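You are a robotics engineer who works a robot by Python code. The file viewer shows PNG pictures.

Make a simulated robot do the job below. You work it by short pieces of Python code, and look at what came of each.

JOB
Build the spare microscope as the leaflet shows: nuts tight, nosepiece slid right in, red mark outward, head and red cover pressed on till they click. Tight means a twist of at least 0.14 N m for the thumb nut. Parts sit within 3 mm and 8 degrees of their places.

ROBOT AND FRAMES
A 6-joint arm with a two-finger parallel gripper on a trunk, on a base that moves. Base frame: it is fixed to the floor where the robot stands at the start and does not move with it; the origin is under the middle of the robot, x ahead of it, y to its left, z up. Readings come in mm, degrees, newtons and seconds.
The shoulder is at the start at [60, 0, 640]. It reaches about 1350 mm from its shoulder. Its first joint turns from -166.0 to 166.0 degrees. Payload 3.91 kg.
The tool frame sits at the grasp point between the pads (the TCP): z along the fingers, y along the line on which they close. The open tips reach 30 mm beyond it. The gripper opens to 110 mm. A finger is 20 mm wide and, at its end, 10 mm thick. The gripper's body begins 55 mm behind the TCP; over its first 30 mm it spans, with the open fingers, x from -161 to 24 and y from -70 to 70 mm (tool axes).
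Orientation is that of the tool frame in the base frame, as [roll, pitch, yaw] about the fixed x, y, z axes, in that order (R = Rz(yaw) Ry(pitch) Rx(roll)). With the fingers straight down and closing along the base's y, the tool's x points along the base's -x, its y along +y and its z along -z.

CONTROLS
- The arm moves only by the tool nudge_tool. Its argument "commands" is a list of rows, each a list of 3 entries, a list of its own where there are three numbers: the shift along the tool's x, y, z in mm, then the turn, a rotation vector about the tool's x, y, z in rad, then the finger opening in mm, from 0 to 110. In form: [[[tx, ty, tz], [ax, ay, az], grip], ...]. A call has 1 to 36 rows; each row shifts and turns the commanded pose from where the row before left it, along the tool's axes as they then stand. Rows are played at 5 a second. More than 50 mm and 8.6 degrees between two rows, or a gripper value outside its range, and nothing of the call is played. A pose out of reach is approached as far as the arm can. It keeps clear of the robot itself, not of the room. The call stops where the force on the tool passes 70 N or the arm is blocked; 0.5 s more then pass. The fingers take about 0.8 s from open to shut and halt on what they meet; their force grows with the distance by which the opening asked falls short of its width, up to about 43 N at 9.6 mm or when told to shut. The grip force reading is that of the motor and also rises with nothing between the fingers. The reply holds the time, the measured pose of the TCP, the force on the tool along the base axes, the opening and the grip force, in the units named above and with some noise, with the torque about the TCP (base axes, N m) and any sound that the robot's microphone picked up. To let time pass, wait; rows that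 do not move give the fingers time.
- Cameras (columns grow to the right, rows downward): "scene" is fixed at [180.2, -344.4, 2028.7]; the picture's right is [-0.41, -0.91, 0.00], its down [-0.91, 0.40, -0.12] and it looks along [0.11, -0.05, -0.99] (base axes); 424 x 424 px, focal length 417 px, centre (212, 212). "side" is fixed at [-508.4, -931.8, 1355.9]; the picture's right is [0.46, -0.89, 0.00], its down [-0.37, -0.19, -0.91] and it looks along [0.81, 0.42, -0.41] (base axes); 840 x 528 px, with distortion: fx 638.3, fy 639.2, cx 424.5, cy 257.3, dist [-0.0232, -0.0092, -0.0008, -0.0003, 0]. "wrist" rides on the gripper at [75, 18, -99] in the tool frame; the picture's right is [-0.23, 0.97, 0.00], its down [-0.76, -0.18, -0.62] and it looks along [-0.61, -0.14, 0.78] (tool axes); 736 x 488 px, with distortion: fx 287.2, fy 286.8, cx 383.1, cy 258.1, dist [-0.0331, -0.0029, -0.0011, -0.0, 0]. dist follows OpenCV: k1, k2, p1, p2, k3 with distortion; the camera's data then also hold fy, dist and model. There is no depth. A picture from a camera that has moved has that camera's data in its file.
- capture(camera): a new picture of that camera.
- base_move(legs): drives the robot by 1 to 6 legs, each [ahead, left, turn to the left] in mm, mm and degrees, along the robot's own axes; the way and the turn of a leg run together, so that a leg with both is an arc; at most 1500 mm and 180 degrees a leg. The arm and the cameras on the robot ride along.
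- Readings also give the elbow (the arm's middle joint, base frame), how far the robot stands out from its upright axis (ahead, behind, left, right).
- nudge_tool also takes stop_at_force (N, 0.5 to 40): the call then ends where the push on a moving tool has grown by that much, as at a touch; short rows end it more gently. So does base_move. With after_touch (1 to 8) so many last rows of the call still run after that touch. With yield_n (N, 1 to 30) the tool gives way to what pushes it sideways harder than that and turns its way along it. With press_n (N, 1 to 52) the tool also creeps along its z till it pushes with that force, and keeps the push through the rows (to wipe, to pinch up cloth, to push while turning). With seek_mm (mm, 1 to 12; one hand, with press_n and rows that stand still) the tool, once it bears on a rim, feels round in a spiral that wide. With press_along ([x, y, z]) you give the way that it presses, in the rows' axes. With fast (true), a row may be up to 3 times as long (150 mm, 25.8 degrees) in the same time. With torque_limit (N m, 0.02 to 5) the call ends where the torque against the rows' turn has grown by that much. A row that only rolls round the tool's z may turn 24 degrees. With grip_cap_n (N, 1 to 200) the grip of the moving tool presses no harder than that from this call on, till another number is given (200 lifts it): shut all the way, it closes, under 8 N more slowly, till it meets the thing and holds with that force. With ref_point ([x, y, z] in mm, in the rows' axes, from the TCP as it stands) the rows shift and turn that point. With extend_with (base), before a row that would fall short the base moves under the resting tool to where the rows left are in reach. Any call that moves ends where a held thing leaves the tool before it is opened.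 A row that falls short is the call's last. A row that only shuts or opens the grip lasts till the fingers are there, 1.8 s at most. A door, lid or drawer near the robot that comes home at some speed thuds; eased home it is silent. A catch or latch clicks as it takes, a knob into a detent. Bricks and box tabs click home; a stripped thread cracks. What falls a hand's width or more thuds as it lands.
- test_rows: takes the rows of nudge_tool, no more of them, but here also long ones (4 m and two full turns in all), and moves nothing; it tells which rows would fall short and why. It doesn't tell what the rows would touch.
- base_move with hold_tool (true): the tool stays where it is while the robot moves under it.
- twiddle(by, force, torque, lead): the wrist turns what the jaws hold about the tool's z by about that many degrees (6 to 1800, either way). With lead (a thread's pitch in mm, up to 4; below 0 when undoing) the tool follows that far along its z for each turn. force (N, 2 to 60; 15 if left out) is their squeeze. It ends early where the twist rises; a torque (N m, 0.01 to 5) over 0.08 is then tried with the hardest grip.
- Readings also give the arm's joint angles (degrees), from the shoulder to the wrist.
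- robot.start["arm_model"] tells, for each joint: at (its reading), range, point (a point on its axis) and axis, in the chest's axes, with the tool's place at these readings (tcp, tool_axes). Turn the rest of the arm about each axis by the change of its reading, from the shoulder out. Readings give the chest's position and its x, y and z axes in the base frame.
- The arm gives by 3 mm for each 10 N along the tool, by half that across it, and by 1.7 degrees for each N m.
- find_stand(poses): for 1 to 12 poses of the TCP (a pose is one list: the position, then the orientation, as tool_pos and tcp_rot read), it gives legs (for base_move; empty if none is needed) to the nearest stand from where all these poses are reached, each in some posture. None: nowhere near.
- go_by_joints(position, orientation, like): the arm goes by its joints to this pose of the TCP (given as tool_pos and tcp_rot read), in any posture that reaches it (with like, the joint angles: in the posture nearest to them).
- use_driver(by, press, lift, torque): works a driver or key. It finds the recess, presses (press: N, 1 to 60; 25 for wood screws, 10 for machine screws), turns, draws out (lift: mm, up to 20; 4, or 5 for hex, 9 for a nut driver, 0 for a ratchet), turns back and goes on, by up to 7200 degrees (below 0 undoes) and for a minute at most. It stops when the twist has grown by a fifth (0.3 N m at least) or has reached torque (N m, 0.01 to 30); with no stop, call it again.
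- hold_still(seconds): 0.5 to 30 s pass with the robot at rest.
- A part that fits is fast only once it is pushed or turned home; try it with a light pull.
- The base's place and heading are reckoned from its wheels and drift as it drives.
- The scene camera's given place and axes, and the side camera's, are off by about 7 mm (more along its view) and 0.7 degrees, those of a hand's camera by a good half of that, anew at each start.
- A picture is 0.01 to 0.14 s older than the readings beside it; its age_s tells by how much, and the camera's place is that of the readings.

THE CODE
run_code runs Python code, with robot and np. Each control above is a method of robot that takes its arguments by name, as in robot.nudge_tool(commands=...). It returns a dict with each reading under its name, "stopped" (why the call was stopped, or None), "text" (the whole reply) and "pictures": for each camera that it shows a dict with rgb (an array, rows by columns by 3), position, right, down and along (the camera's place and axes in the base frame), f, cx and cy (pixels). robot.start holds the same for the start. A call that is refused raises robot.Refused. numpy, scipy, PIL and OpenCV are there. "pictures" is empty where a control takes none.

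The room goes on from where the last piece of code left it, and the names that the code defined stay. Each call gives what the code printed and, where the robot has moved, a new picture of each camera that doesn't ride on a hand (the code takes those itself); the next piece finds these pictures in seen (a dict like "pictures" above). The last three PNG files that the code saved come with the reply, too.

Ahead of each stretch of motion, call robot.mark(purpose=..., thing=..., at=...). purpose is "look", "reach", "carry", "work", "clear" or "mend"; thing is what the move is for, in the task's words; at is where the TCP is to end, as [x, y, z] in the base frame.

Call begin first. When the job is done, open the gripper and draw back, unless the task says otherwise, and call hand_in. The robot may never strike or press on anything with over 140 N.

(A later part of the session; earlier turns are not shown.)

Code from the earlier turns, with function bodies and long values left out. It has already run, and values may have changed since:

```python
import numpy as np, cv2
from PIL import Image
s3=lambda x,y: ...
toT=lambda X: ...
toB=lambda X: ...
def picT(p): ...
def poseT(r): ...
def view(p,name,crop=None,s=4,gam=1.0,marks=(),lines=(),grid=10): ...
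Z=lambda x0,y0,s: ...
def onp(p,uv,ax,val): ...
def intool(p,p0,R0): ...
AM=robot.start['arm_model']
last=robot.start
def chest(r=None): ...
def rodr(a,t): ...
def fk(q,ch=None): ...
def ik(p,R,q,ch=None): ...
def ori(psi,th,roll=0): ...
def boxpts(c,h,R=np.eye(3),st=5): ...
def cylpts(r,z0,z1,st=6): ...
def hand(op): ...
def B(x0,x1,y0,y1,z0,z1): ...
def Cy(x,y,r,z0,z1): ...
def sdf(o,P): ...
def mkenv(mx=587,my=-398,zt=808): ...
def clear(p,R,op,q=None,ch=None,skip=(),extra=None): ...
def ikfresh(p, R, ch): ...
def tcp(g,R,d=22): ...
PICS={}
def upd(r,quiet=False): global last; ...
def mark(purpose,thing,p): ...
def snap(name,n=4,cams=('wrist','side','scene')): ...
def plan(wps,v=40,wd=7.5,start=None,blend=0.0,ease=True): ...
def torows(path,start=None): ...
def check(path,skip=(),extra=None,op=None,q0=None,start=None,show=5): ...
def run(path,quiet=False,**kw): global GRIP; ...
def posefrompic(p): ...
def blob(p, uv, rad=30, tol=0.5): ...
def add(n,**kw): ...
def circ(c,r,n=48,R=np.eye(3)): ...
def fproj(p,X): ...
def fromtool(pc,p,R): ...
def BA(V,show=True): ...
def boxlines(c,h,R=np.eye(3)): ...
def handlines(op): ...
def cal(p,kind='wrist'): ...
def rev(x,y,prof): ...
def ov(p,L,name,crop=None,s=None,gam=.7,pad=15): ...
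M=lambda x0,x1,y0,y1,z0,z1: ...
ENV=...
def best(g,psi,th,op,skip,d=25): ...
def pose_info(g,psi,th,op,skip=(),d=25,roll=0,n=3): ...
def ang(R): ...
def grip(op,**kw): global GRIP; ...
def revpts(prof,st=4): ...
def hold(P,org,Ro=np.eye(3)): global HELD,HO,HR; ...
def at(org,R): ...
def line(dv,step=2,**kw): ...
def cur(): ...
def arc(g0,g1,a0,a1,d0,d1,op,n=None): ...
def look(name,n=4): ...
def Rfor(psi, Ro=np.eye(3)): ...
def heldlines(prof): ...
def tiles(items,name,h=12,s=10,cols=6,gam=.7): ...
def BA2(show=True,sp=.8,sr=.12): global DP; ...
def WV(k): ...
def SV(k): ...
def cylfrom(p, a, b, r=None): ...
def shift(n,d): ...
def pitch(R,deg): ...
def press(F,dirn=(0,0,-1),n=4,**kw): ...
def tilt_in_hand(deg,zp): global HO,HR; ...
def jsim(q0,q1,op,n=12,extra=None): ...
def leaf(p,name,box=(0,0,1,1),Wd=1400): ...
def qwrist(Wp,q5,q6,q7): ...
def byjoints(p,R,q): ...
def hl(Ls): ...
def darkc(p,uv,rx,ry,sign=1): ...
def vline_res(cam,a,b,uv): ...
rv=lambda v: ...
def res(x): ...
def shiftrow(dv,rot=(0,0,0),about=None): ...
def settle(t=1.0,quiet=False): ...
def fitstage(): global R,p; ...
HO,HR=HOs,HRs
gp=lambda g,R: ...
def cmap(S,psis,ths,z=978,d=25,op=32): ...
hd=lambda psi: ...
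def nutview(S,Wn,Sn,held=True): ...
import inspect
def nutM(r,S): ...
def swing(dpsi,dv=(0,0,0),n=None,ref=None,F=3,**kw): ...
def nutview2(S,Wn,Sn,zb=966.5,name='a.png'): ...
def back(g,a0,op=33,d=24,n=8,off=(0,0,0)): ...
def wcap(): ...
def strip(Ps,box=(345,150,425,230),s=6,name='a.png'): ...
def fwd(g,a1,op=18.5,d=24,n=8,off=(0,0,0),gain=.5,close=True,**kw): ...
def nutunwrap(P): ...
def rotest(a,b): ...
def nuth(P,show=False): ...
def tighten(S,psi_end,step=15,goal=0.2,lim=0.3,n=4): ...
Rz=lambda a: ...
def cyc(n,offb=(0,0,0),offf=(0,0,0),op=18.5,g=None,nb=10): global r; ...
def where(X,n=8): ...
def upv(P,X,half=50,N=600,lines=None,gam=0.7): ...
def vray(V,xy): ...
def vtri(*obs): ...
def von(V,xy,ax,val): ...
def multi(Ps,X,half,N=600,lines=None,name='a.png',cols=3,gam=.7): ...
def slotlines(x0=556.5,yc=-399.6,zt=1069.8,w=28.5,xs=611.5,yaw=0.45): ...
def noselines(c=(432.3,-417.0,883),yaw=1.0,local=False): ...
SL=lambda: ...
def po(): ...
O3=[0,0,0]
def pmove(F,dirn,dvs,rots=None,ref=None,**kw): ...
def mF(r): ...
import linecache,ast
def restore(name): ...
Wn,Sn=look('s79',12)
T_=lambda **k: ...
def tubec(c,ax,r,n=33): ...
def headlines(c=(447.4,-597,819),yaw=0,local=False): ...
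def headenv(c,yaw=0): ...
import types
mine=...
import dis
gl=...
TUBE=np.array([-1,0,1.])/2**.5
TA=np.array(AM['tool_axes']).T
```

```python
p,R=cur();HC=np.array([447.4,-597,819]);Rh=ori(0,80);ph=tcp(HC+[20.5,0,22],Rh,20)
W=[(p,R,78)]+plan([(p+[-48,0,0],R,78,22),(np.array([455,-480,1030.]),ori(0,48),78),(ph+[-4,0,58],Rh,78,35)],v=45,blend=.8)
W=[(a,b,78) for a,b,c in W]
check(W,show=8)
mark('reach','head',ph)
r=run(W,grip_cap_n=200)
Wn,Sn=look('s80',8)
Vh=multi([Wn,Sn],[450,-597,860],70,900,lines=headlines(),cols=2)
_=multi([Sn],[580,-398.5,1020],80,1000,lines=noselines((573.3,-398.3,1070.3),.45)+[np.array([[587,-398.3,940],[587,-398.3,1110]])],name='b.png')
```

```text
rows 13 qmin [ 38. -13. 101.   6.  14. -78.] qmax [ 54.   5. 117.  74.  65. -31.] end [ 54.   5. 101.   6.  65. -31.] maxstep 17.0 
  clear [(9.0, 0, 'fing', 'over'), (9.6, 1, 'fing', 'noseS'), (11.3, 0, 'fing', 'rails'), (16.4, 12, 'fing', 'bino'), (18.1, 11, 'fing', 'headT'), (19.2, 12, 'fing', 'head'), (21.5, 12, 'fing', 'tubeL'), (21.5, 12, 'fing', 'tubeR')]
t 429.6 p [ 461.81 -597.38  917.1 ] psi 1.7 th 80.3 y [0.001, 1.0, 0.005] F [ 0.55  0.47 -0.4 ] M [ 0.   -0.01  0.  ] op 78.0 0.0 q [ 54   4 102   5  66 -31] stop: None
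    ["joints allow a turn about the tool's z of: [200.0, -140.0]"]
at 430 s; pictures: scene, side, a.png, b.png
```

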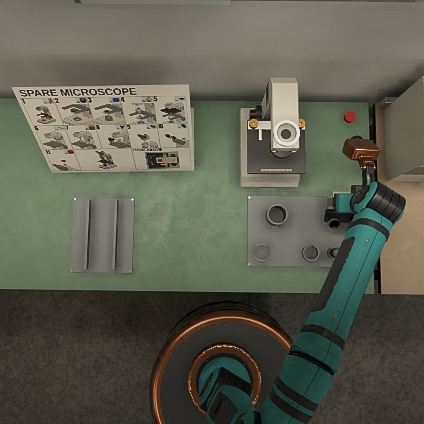

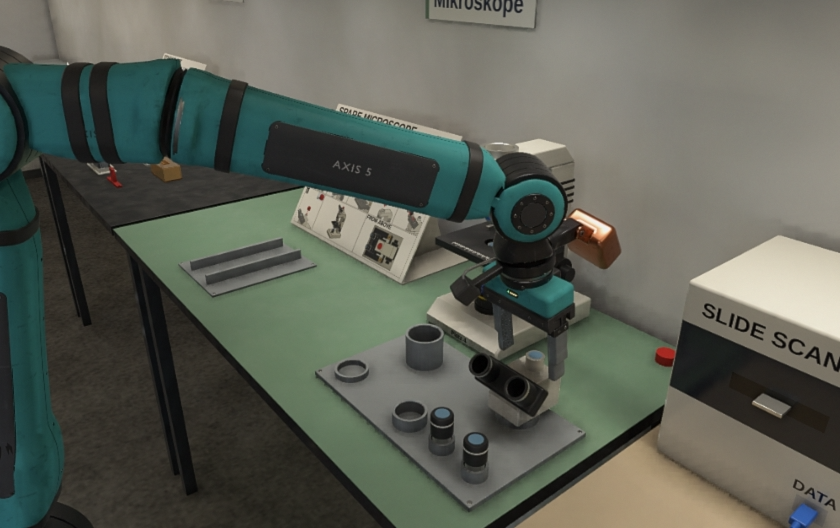

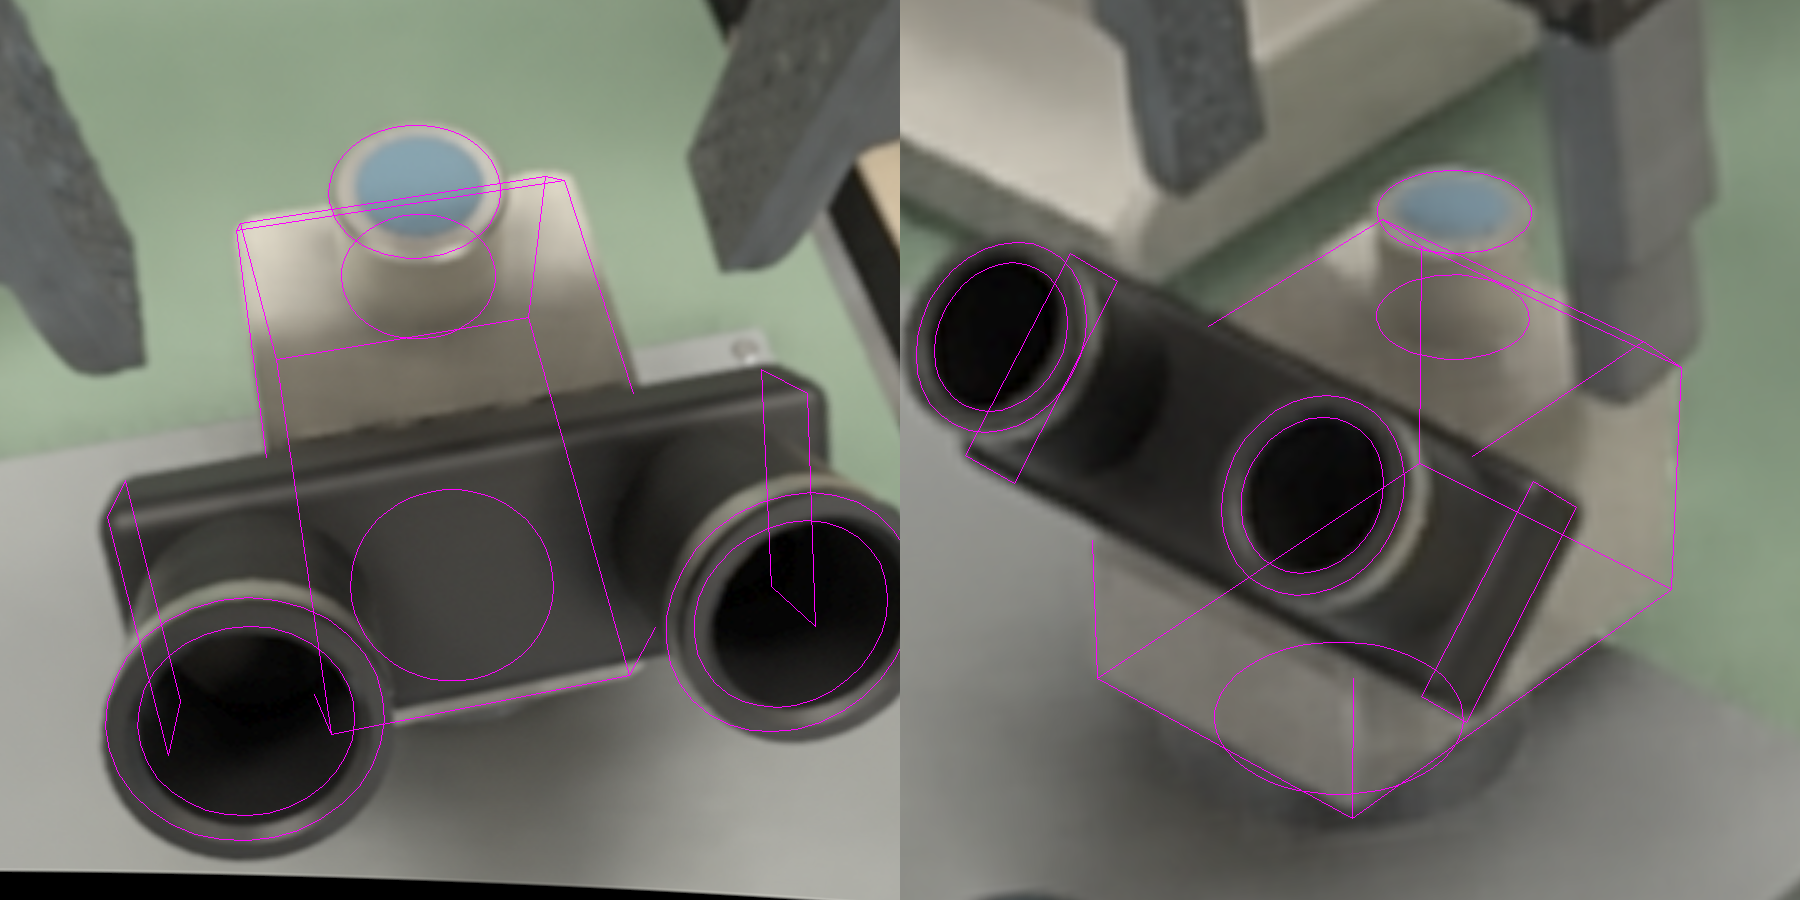

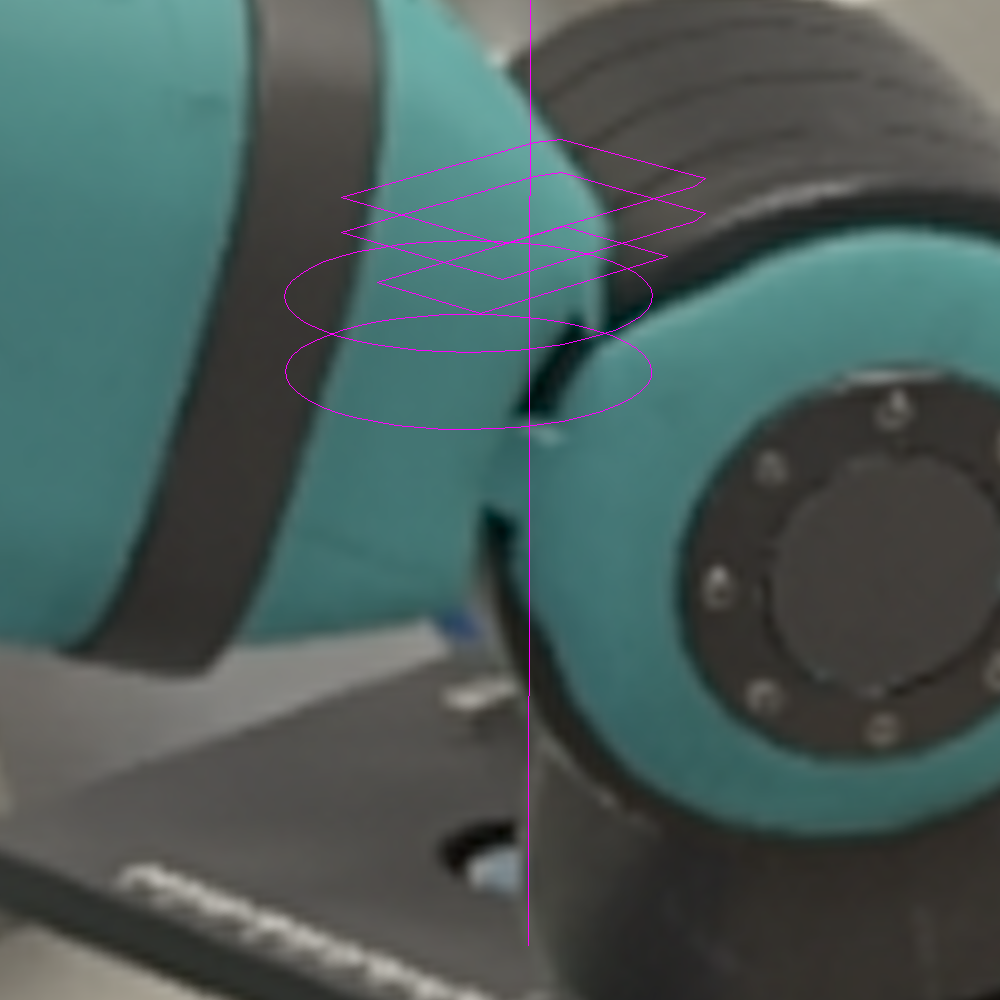

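```python
HC=np.array([447.6,-597.5,819.3]);ph=tcp(HC+[20.5,0,22],Rh,20)
W=plan([(ph+[0,0,15],Rh,74,22),(ph,Rh,70,10)])
check(W,skip=[('fing','head')])
r=run(W);p,R=cur();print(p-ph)
if abs((p-ph)[1])>1.2:
    r=upd(robot.nudge_tool(commands=[[(R.T@np.array([0,-.6*(p-ph)[1],0])).tolist(),[0,0,0],62],[O3,O3,0]]));GRIP=0
else: r=grip(0)
Wn,Sn=look('s81',8)
exec(inspect.getsource(headlines).replace('-41.5,31.3*s,70.5','-42,32*s,71').replace('TUBE,15)','TUBE,15.6)') if False else restore('headlines').replace('TA,15)','TA,15.6)').replace('TA','TUBE').replace('-41.5,31.3*s,70.5','-42,32*s,71'),globals())
Vh=multi([Wn,Sn],[440,-597,870],75,900,lines=headlines(HC),cols=2)
```

```text
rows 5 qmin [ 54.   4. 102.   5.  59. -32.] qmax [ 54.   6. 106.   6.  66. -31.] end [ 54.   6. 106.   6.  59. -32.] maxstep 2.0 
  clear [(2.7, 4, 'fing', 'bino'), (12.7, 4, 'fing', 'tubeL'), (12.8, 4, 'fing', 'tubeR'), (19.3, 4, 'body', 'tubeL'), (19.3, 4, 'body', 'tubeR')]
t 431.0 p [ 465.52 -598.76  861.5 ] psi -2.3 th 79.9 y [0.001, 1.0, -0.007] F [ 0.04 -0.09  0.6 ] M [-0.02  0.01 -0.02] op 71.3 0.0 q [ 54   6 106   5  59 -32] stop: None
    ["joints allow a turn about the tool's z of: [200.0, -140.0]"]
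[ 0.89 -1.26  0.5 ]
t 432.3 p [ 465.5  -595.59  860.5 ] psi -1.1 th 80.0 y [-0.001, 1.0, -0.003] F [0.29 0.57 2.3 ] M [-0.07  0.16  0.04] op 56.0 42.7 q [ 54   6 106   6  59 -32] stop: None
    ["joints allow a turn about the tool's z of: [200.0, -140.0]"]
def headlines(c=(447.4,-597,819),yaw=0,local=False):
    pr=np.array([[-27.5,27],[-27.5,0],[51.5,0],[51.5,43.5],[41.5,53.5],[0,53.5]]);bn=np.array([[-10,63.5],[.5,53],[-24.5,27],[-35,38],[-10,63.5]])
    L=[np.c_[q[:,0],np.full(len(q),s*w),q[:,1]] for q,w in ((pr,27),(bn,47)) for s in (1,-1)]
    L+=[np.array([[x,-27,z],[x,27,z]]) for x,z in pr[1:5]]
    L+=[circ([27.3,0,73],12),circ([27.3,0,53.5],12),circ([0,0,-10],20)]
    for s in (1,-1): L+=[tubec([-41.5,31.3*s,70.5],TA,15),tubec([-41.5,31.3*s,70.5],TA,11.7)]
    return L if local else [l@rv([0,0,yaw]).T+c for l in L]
at 432 s; pictures: scene, side, a.png
```

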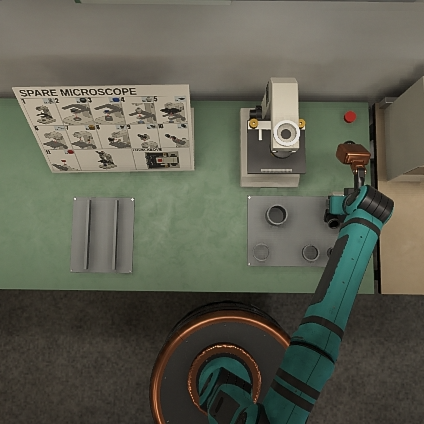

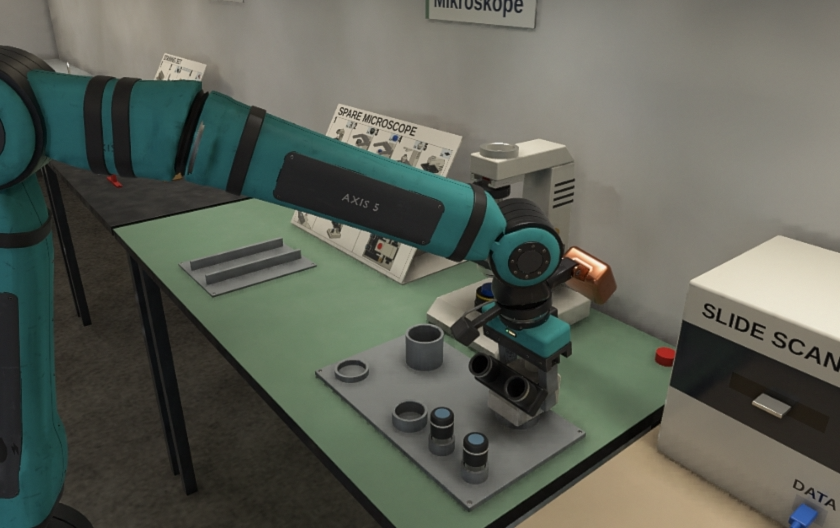

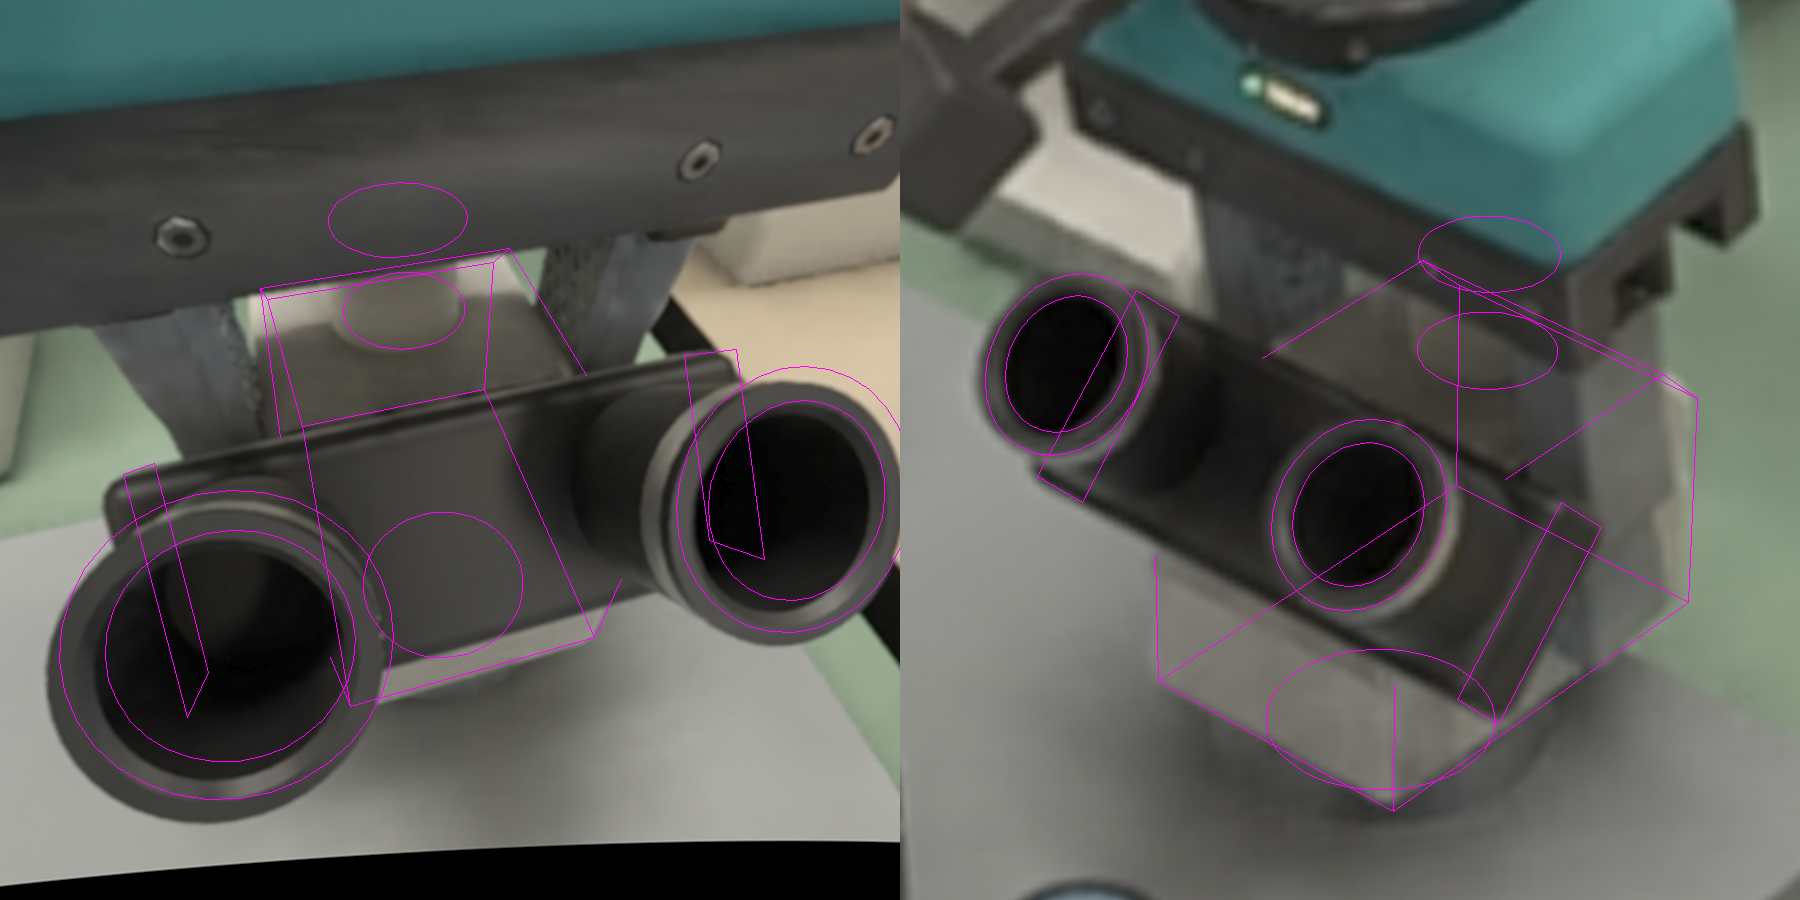

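```python
p,R=cur()
HP=np.vstack([boxpts([12,0,26.7],[39.5,28,26.7],st=8),boxpts([-17.2,0,45.4],[18,48,7.5],rv([0,-45,0]),st=8),circ([0,0,-11],21)]+[tubec([-42,32*s,71],TUBE,16) for s in (1,-1)])
hold(HP,[446.8,-595.7,819.2])
for k_ in ('head','headT','bino','tubeL','tubeR'): del ENV[k_]
ENV['h3']=Cy(447.4,-597,30,806,819);ENV['topring']=Cy(587,-398.4,29,1098,1110)
Rp=rv([0,0,0.45])@HR.T
W=plan([(p+[0,-.6,22],R,0,10),(at([455,-570,1000],Rp),Rp,0),(at([520,-470,1135],Rp),Rp,0),(at([580,-405,1137],Rp),Rp,0,30),(at([587,-398.4,1128],Rp),Rp,0,10)],v=42,blend=.8)
check(W,extra=HELD,op=57,skip=[('held','h3'),('held','tray'),('held','table')])
mark('carry','head',at([587,-398.4,1110],Rp))
r=run(W);po()
Wn,Sn=look('s82',10)
RL=[circ([587,-398.4,1110.5],29),circ([587,-398.4,1099.5],29),circ([587,-398.4,1110.5],21)]
Vh=multi([Wn,Sn],[580,-398.4,1130],75,900,lines=hl(headlines(local=True))+RL+SL(),cols=2)
Vr=multi([Sn],[587,-398.4,1115],45,1100,name='b.png',gam=1)
```

```text
held origin in tool [25.59  0.05 37.43]
rows 16 qmin [ 34.   3.  64.   2.  59. -32.] qmax [ 54.  13. 106.   6.  93.  -9.] end [34. 13. 65.  2. 93. -9.] maxstep 5.0 
  clear [(7.0, 15, 'held', 'topring'), (12.8, 0, 'fing', 'h3'), (18.0, 15, 'held', 'over'), (24.5, 0, 'fing', 'tray'), (28.1, 15, 'fing', 'topring')]
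t 435.9 p [ 606.99 -399.89 1170.3 ] psi -0.3 th 80.1 y [-0.005, 1.0, -0.002] F [-0.26  0.1  -5.7 ] M [-0.01 -0.05  0.  ] op 55.8 42.8 q [34 13 64  2 93 -9] stop: None
    ["joints allow a turn about the tool's z of: [180.0, -160.0]"]
   held [ 588.21 -400.01 1129.03] [0.1  0.1  0.22]
at 436 s; pictures: scene, side, a.png, b.png
```

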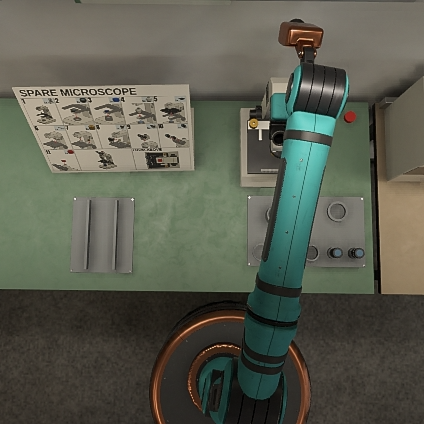

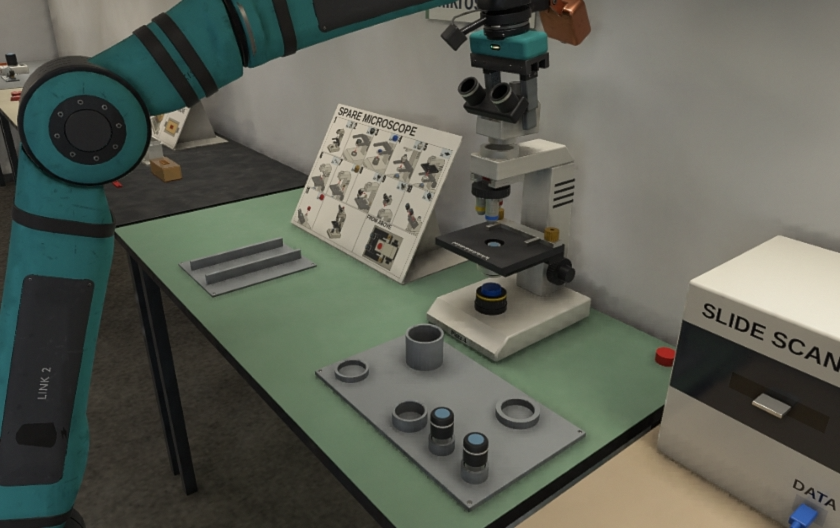

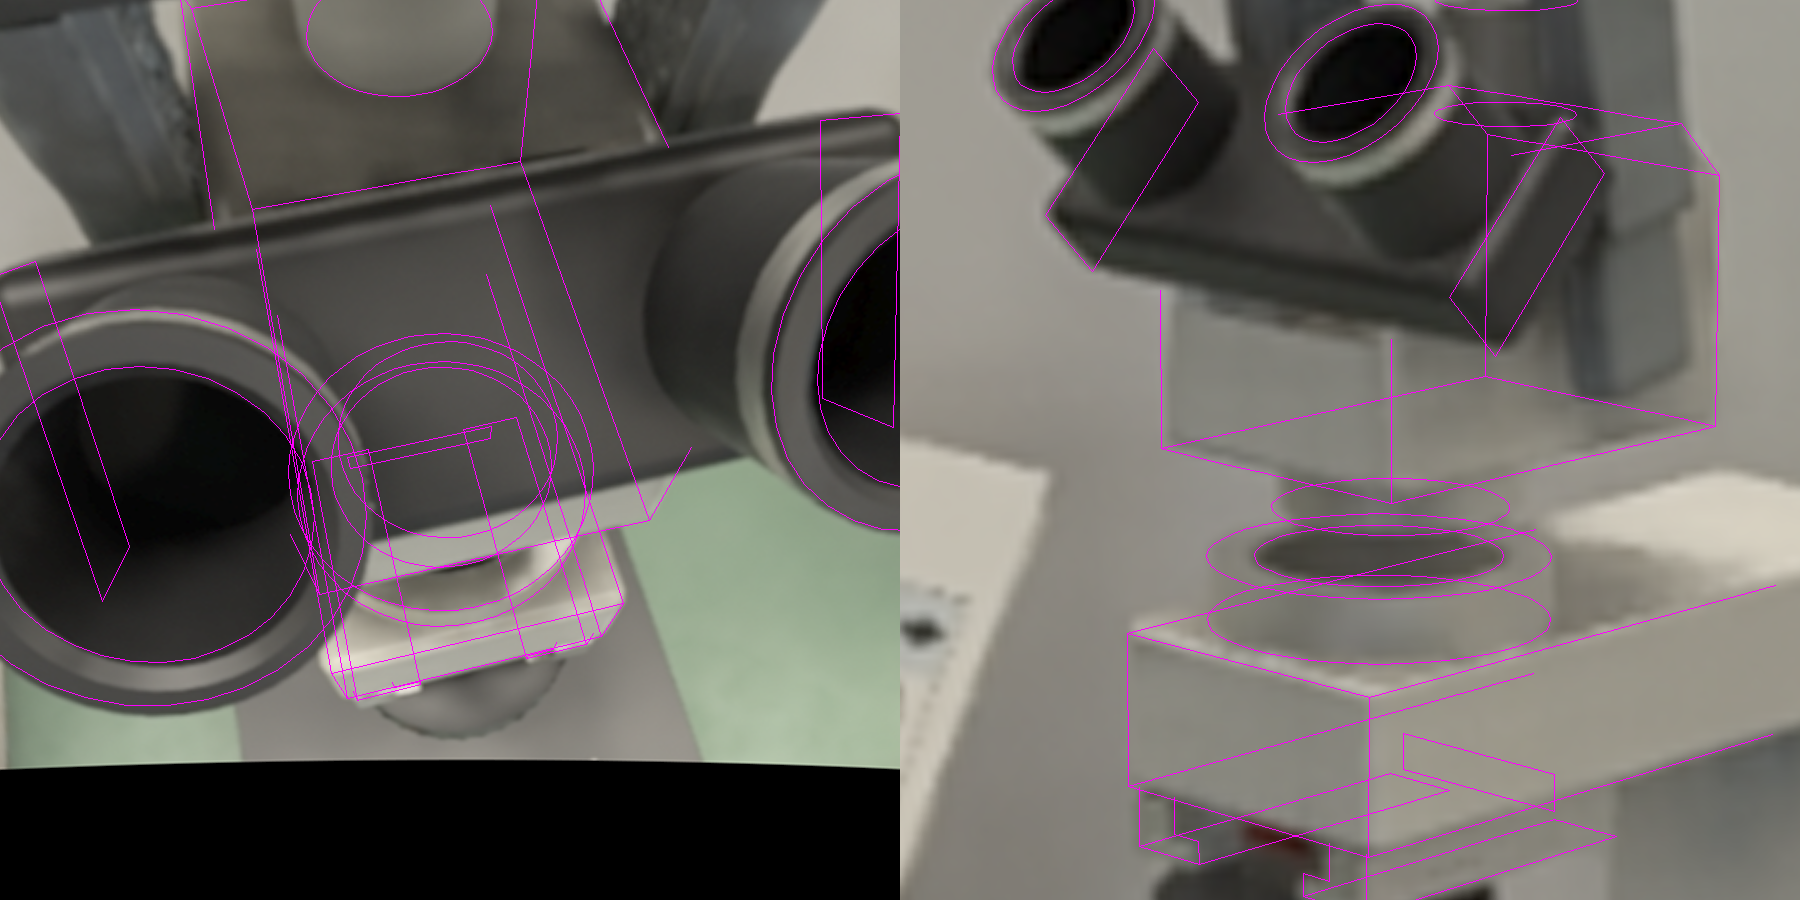

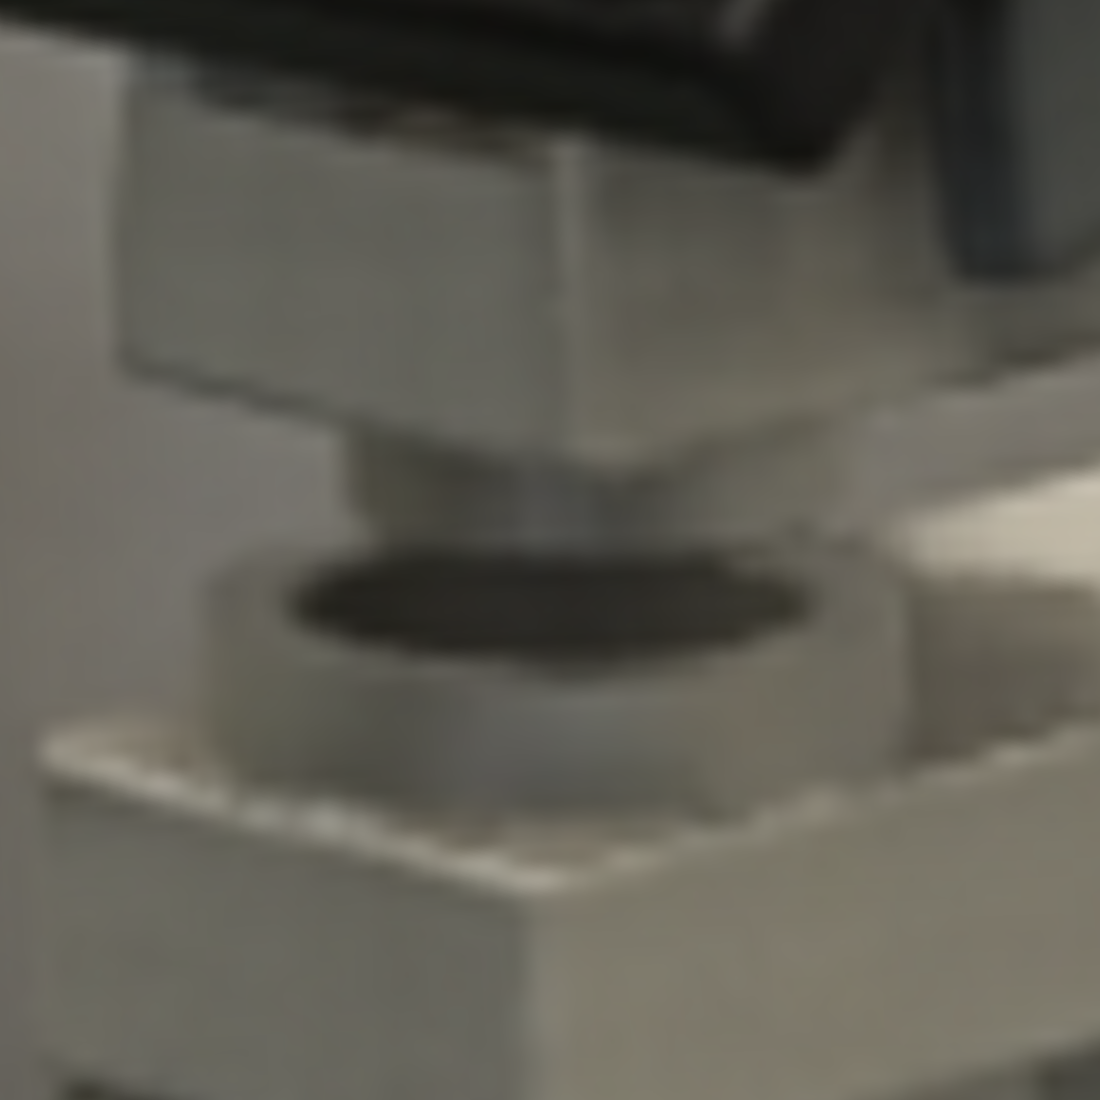

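```python
r=line([-1.5,1.7,-5.5],2.5);po()
Wn,Sn=look('s83',10)
Vh=multi([Wn],[562,-398.4,1105],45,900,lines=hl(headlines(local=True))+RL+SL(),cols=2)
Vr=multi([Sn],[587,-398.4,1115],45,1100,name='b.png',gam=1)
```

```text
t 436.9 p [ 605.89 -397.97 1165.5 ] psi -0.3 th 80.0 y [-0.005, 1.0, -0.002] F [ 0.04 -0.09 -5.2 ] M [ 0.01 -0.07 -0.03] op 55.8 42.8 q [34 12 65  2 92 -9] stop: None
    ["joints allow a turn about the tool's z of: [180.0, -160.0]"]
   held [ 587.19 -398.09 1124.2 ] [0.1  0.   0.22]
at 437 s; pictures: scene, side, a.png, b.png
```

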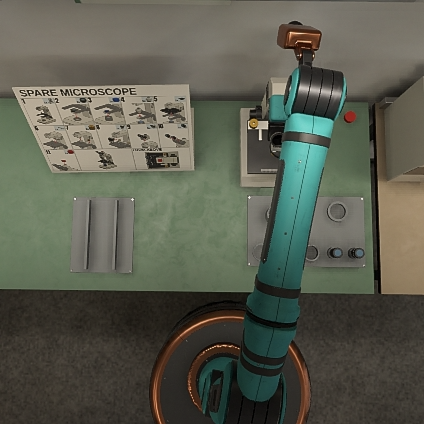

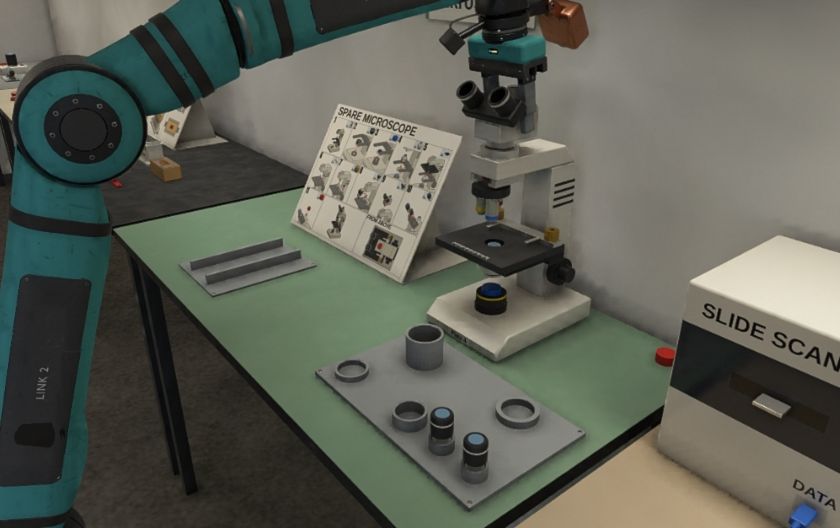

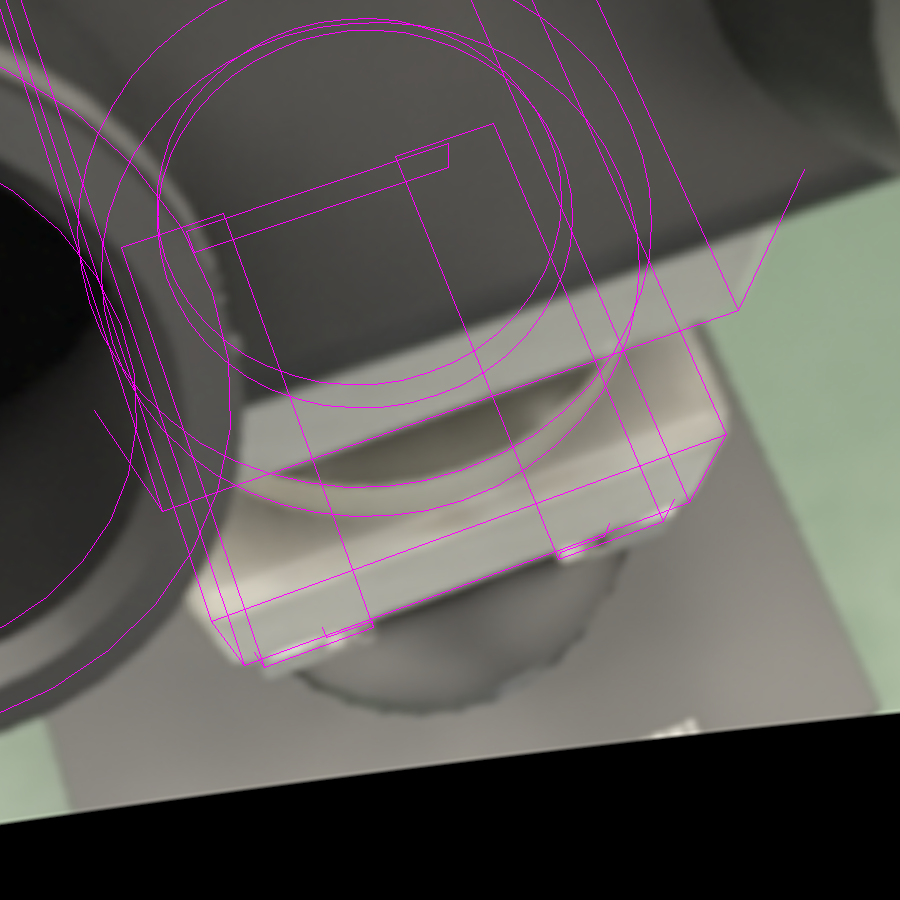

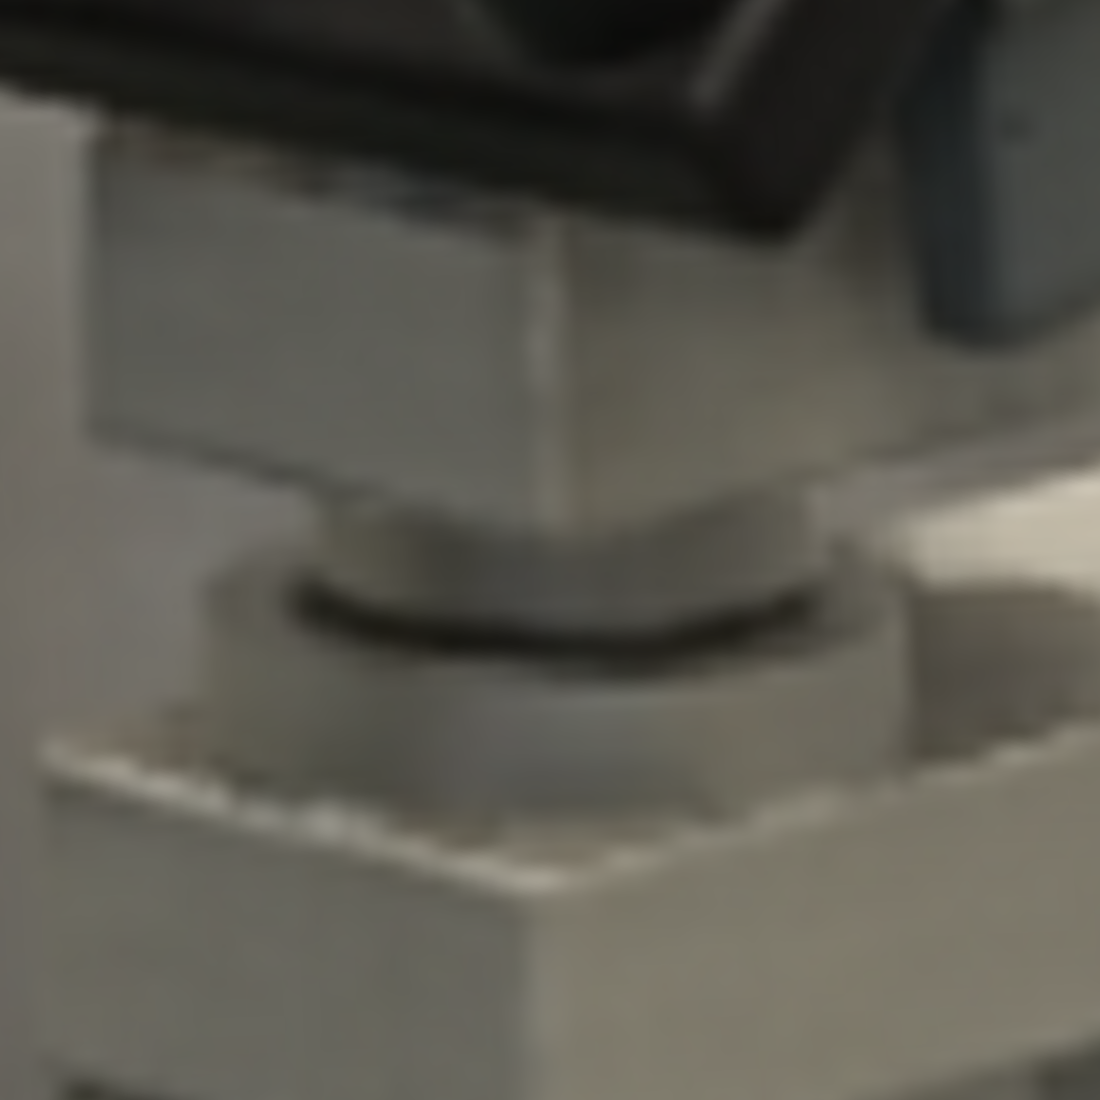

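```python
DN=np.array([0,0,-1.])
r=pmove(3,DN,[[-.4,.4,0]]+[O3]*8);po();print(mF(r))
Wn,Sn=look('s84',10)
Vh=multi([Wn,Sn],[570,-398.4,1110],50,900,lines=hl(headlines(local=True))+RL,cols=2)
```

```text
t 438.9 p [ 604.05 -398.04 1162.4 ] psi -1.3 th 80.2 y [-0.008, 1.0, -0.005] F [-2.62 -1.96 -2.8 ] M [-0.04  0.06  0.02] op 55.8 42.5 q [33 12 66  1 92 -9] stop: None
    ['mean force: [-1.21, -0.09, -3.53]', "joints allow a turn about the tool's z of: [180.0, -160.0]"]
   held [ 585.21 -398.35 1121.17] [-0.1   0.2   0.38]
[-1.06 -0.58 -3.53]
at 439 s; pictures: scene, side, a.png
```

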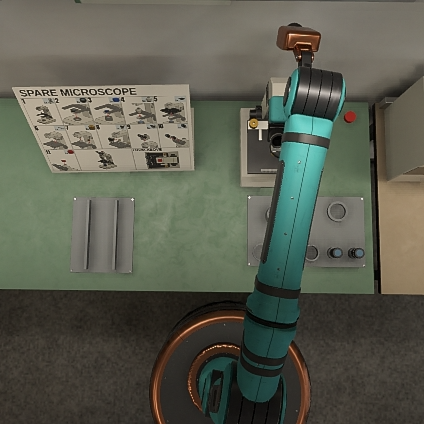

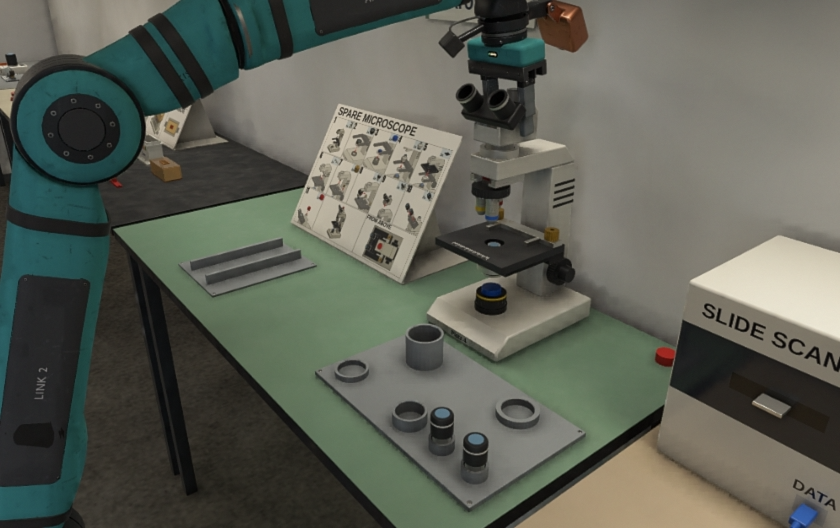

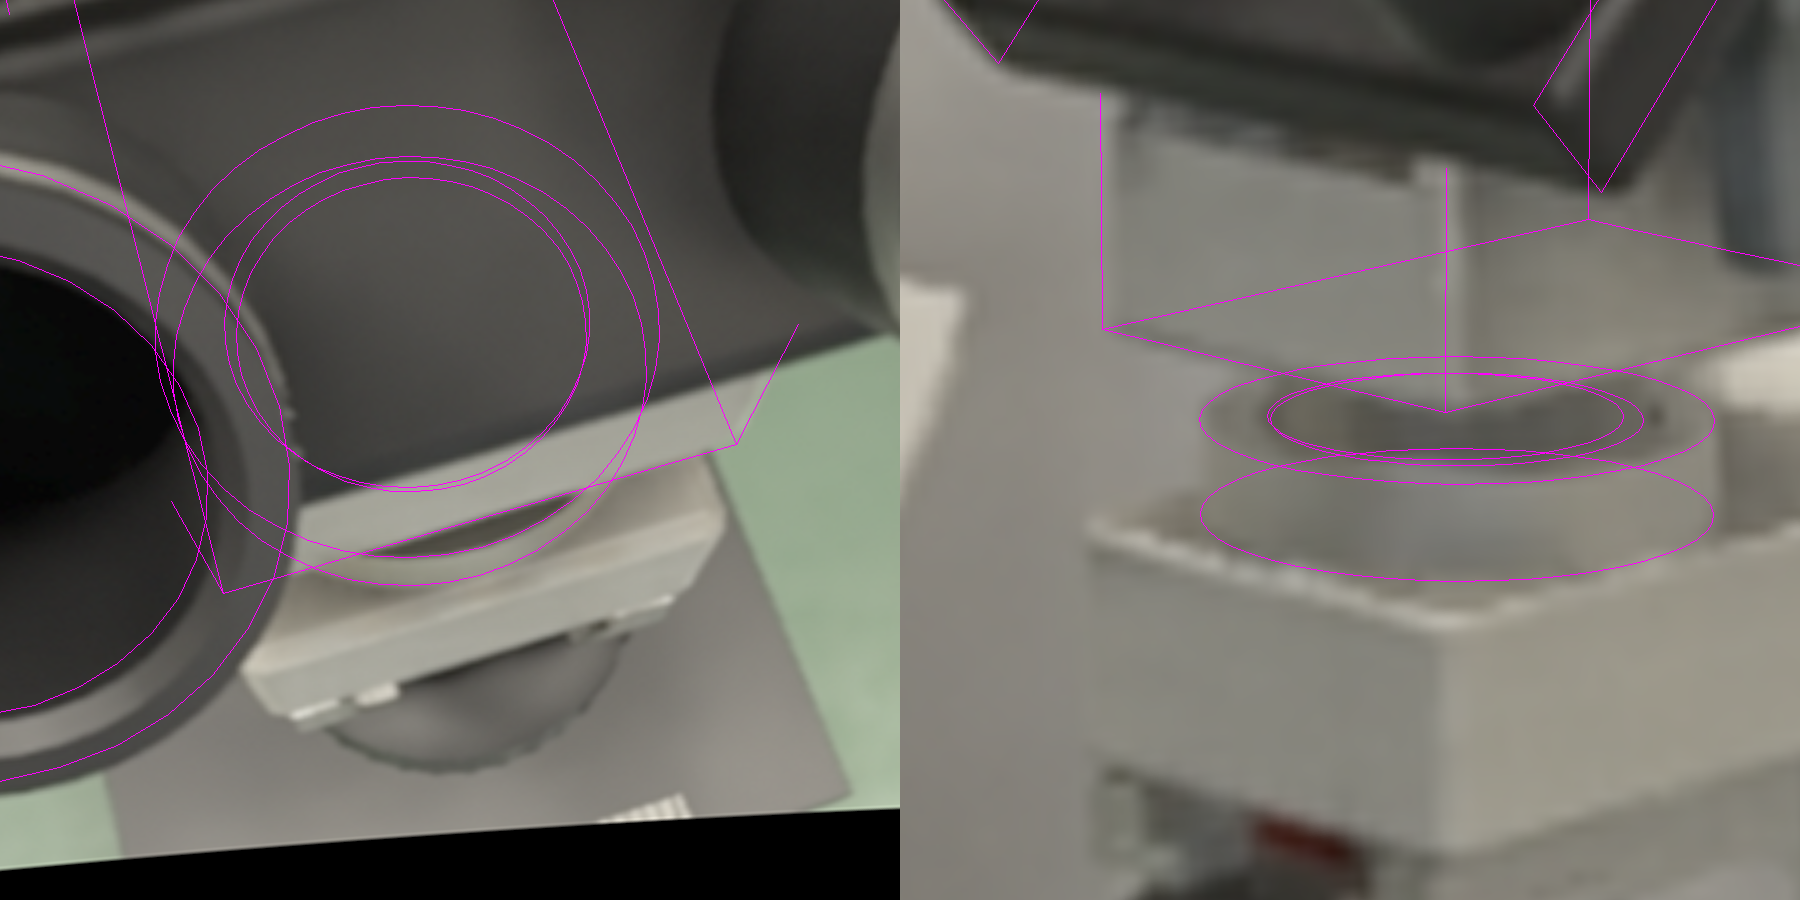

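```python
r=pmove(4,DN,[[-.2,-.17,0]]*3+[O3]*7);po();print(mF(r))
Wn,Sn=look('s85',10)
Vh=multi([Wn,Sn],[570,-398.4,1110],50,900,lines=hl(headlines(local=True))+RL,cols=2)
```

```text
t 441.1 p [ 604.05 -398.27 1162.3 ] psi 0.3 th 80.1 y [-0.005, 1.0, -0.0] F [-2.67  1.53 -2.1 ] M [ 0.04  0.06 -0.03] op 55.8 42.8 q [34 12 66  2 92 -9] stop: None
    ['mean force: [-2.17, 2.21, -1.63]', "joints allow a turn about the tool's z of: [180.0, -160.0]"]
   held [ 585.27 -398.31 1121.03] [0.2  0.1  0.23]
[-2.89  1.11 -1.63]
at 441 s; pictures: scene, side, a.png
```

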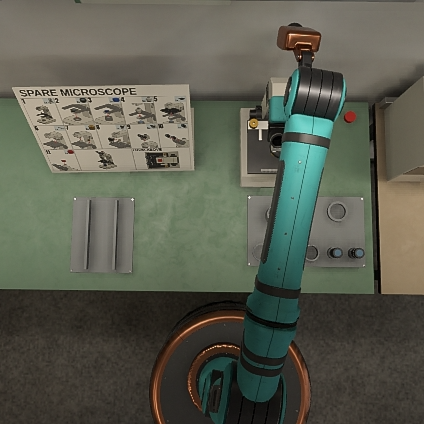

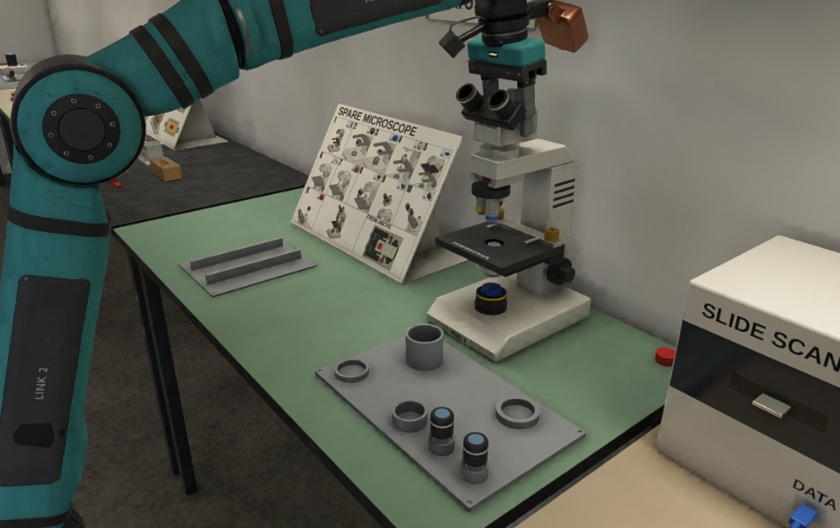

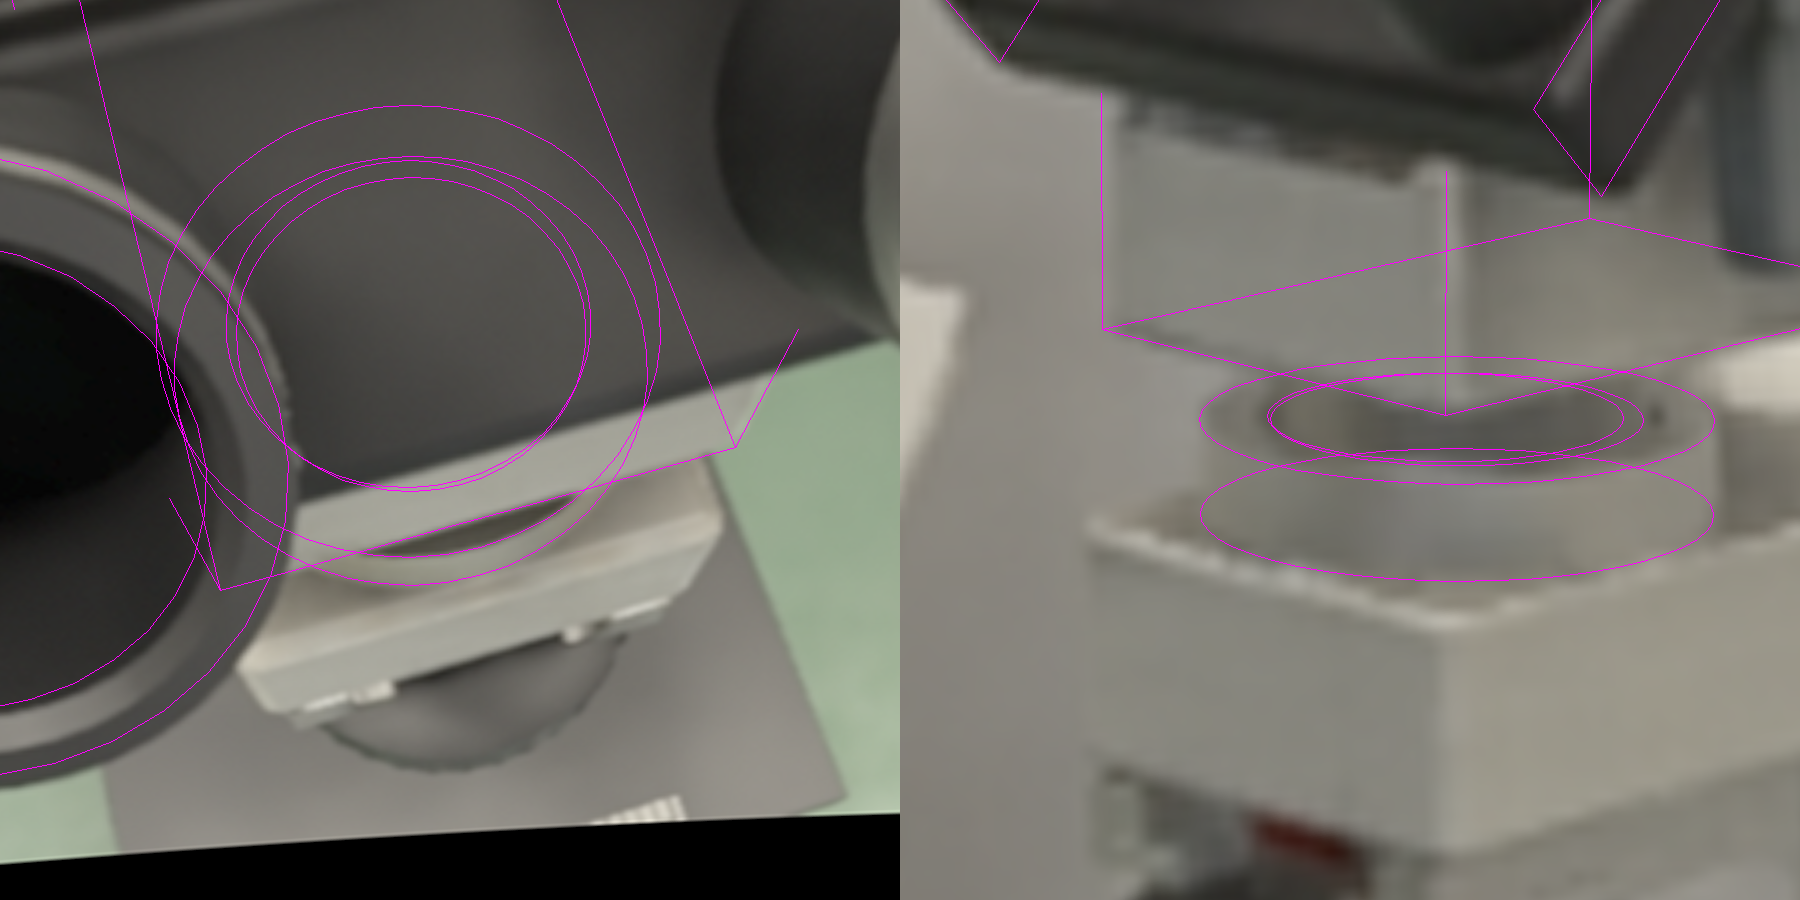

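```python
Wn,Sn=look('s85',24)
ims=[]
for P_ in (SV('s82'),SV('s83'),Sn):
    im,_=upv(P_,[587,-398.4,1115],40,1000,gam=1);im=np.clip((im[280:720].astype(float)-50)*3,0,255).astype(np.uint8);im[::20,::50]=[255,0,255];ims.append(im)
Image.fromarray(np.vstack(ims)).save('a.png')
```

```text
at 441 s; pictures: a.png
```

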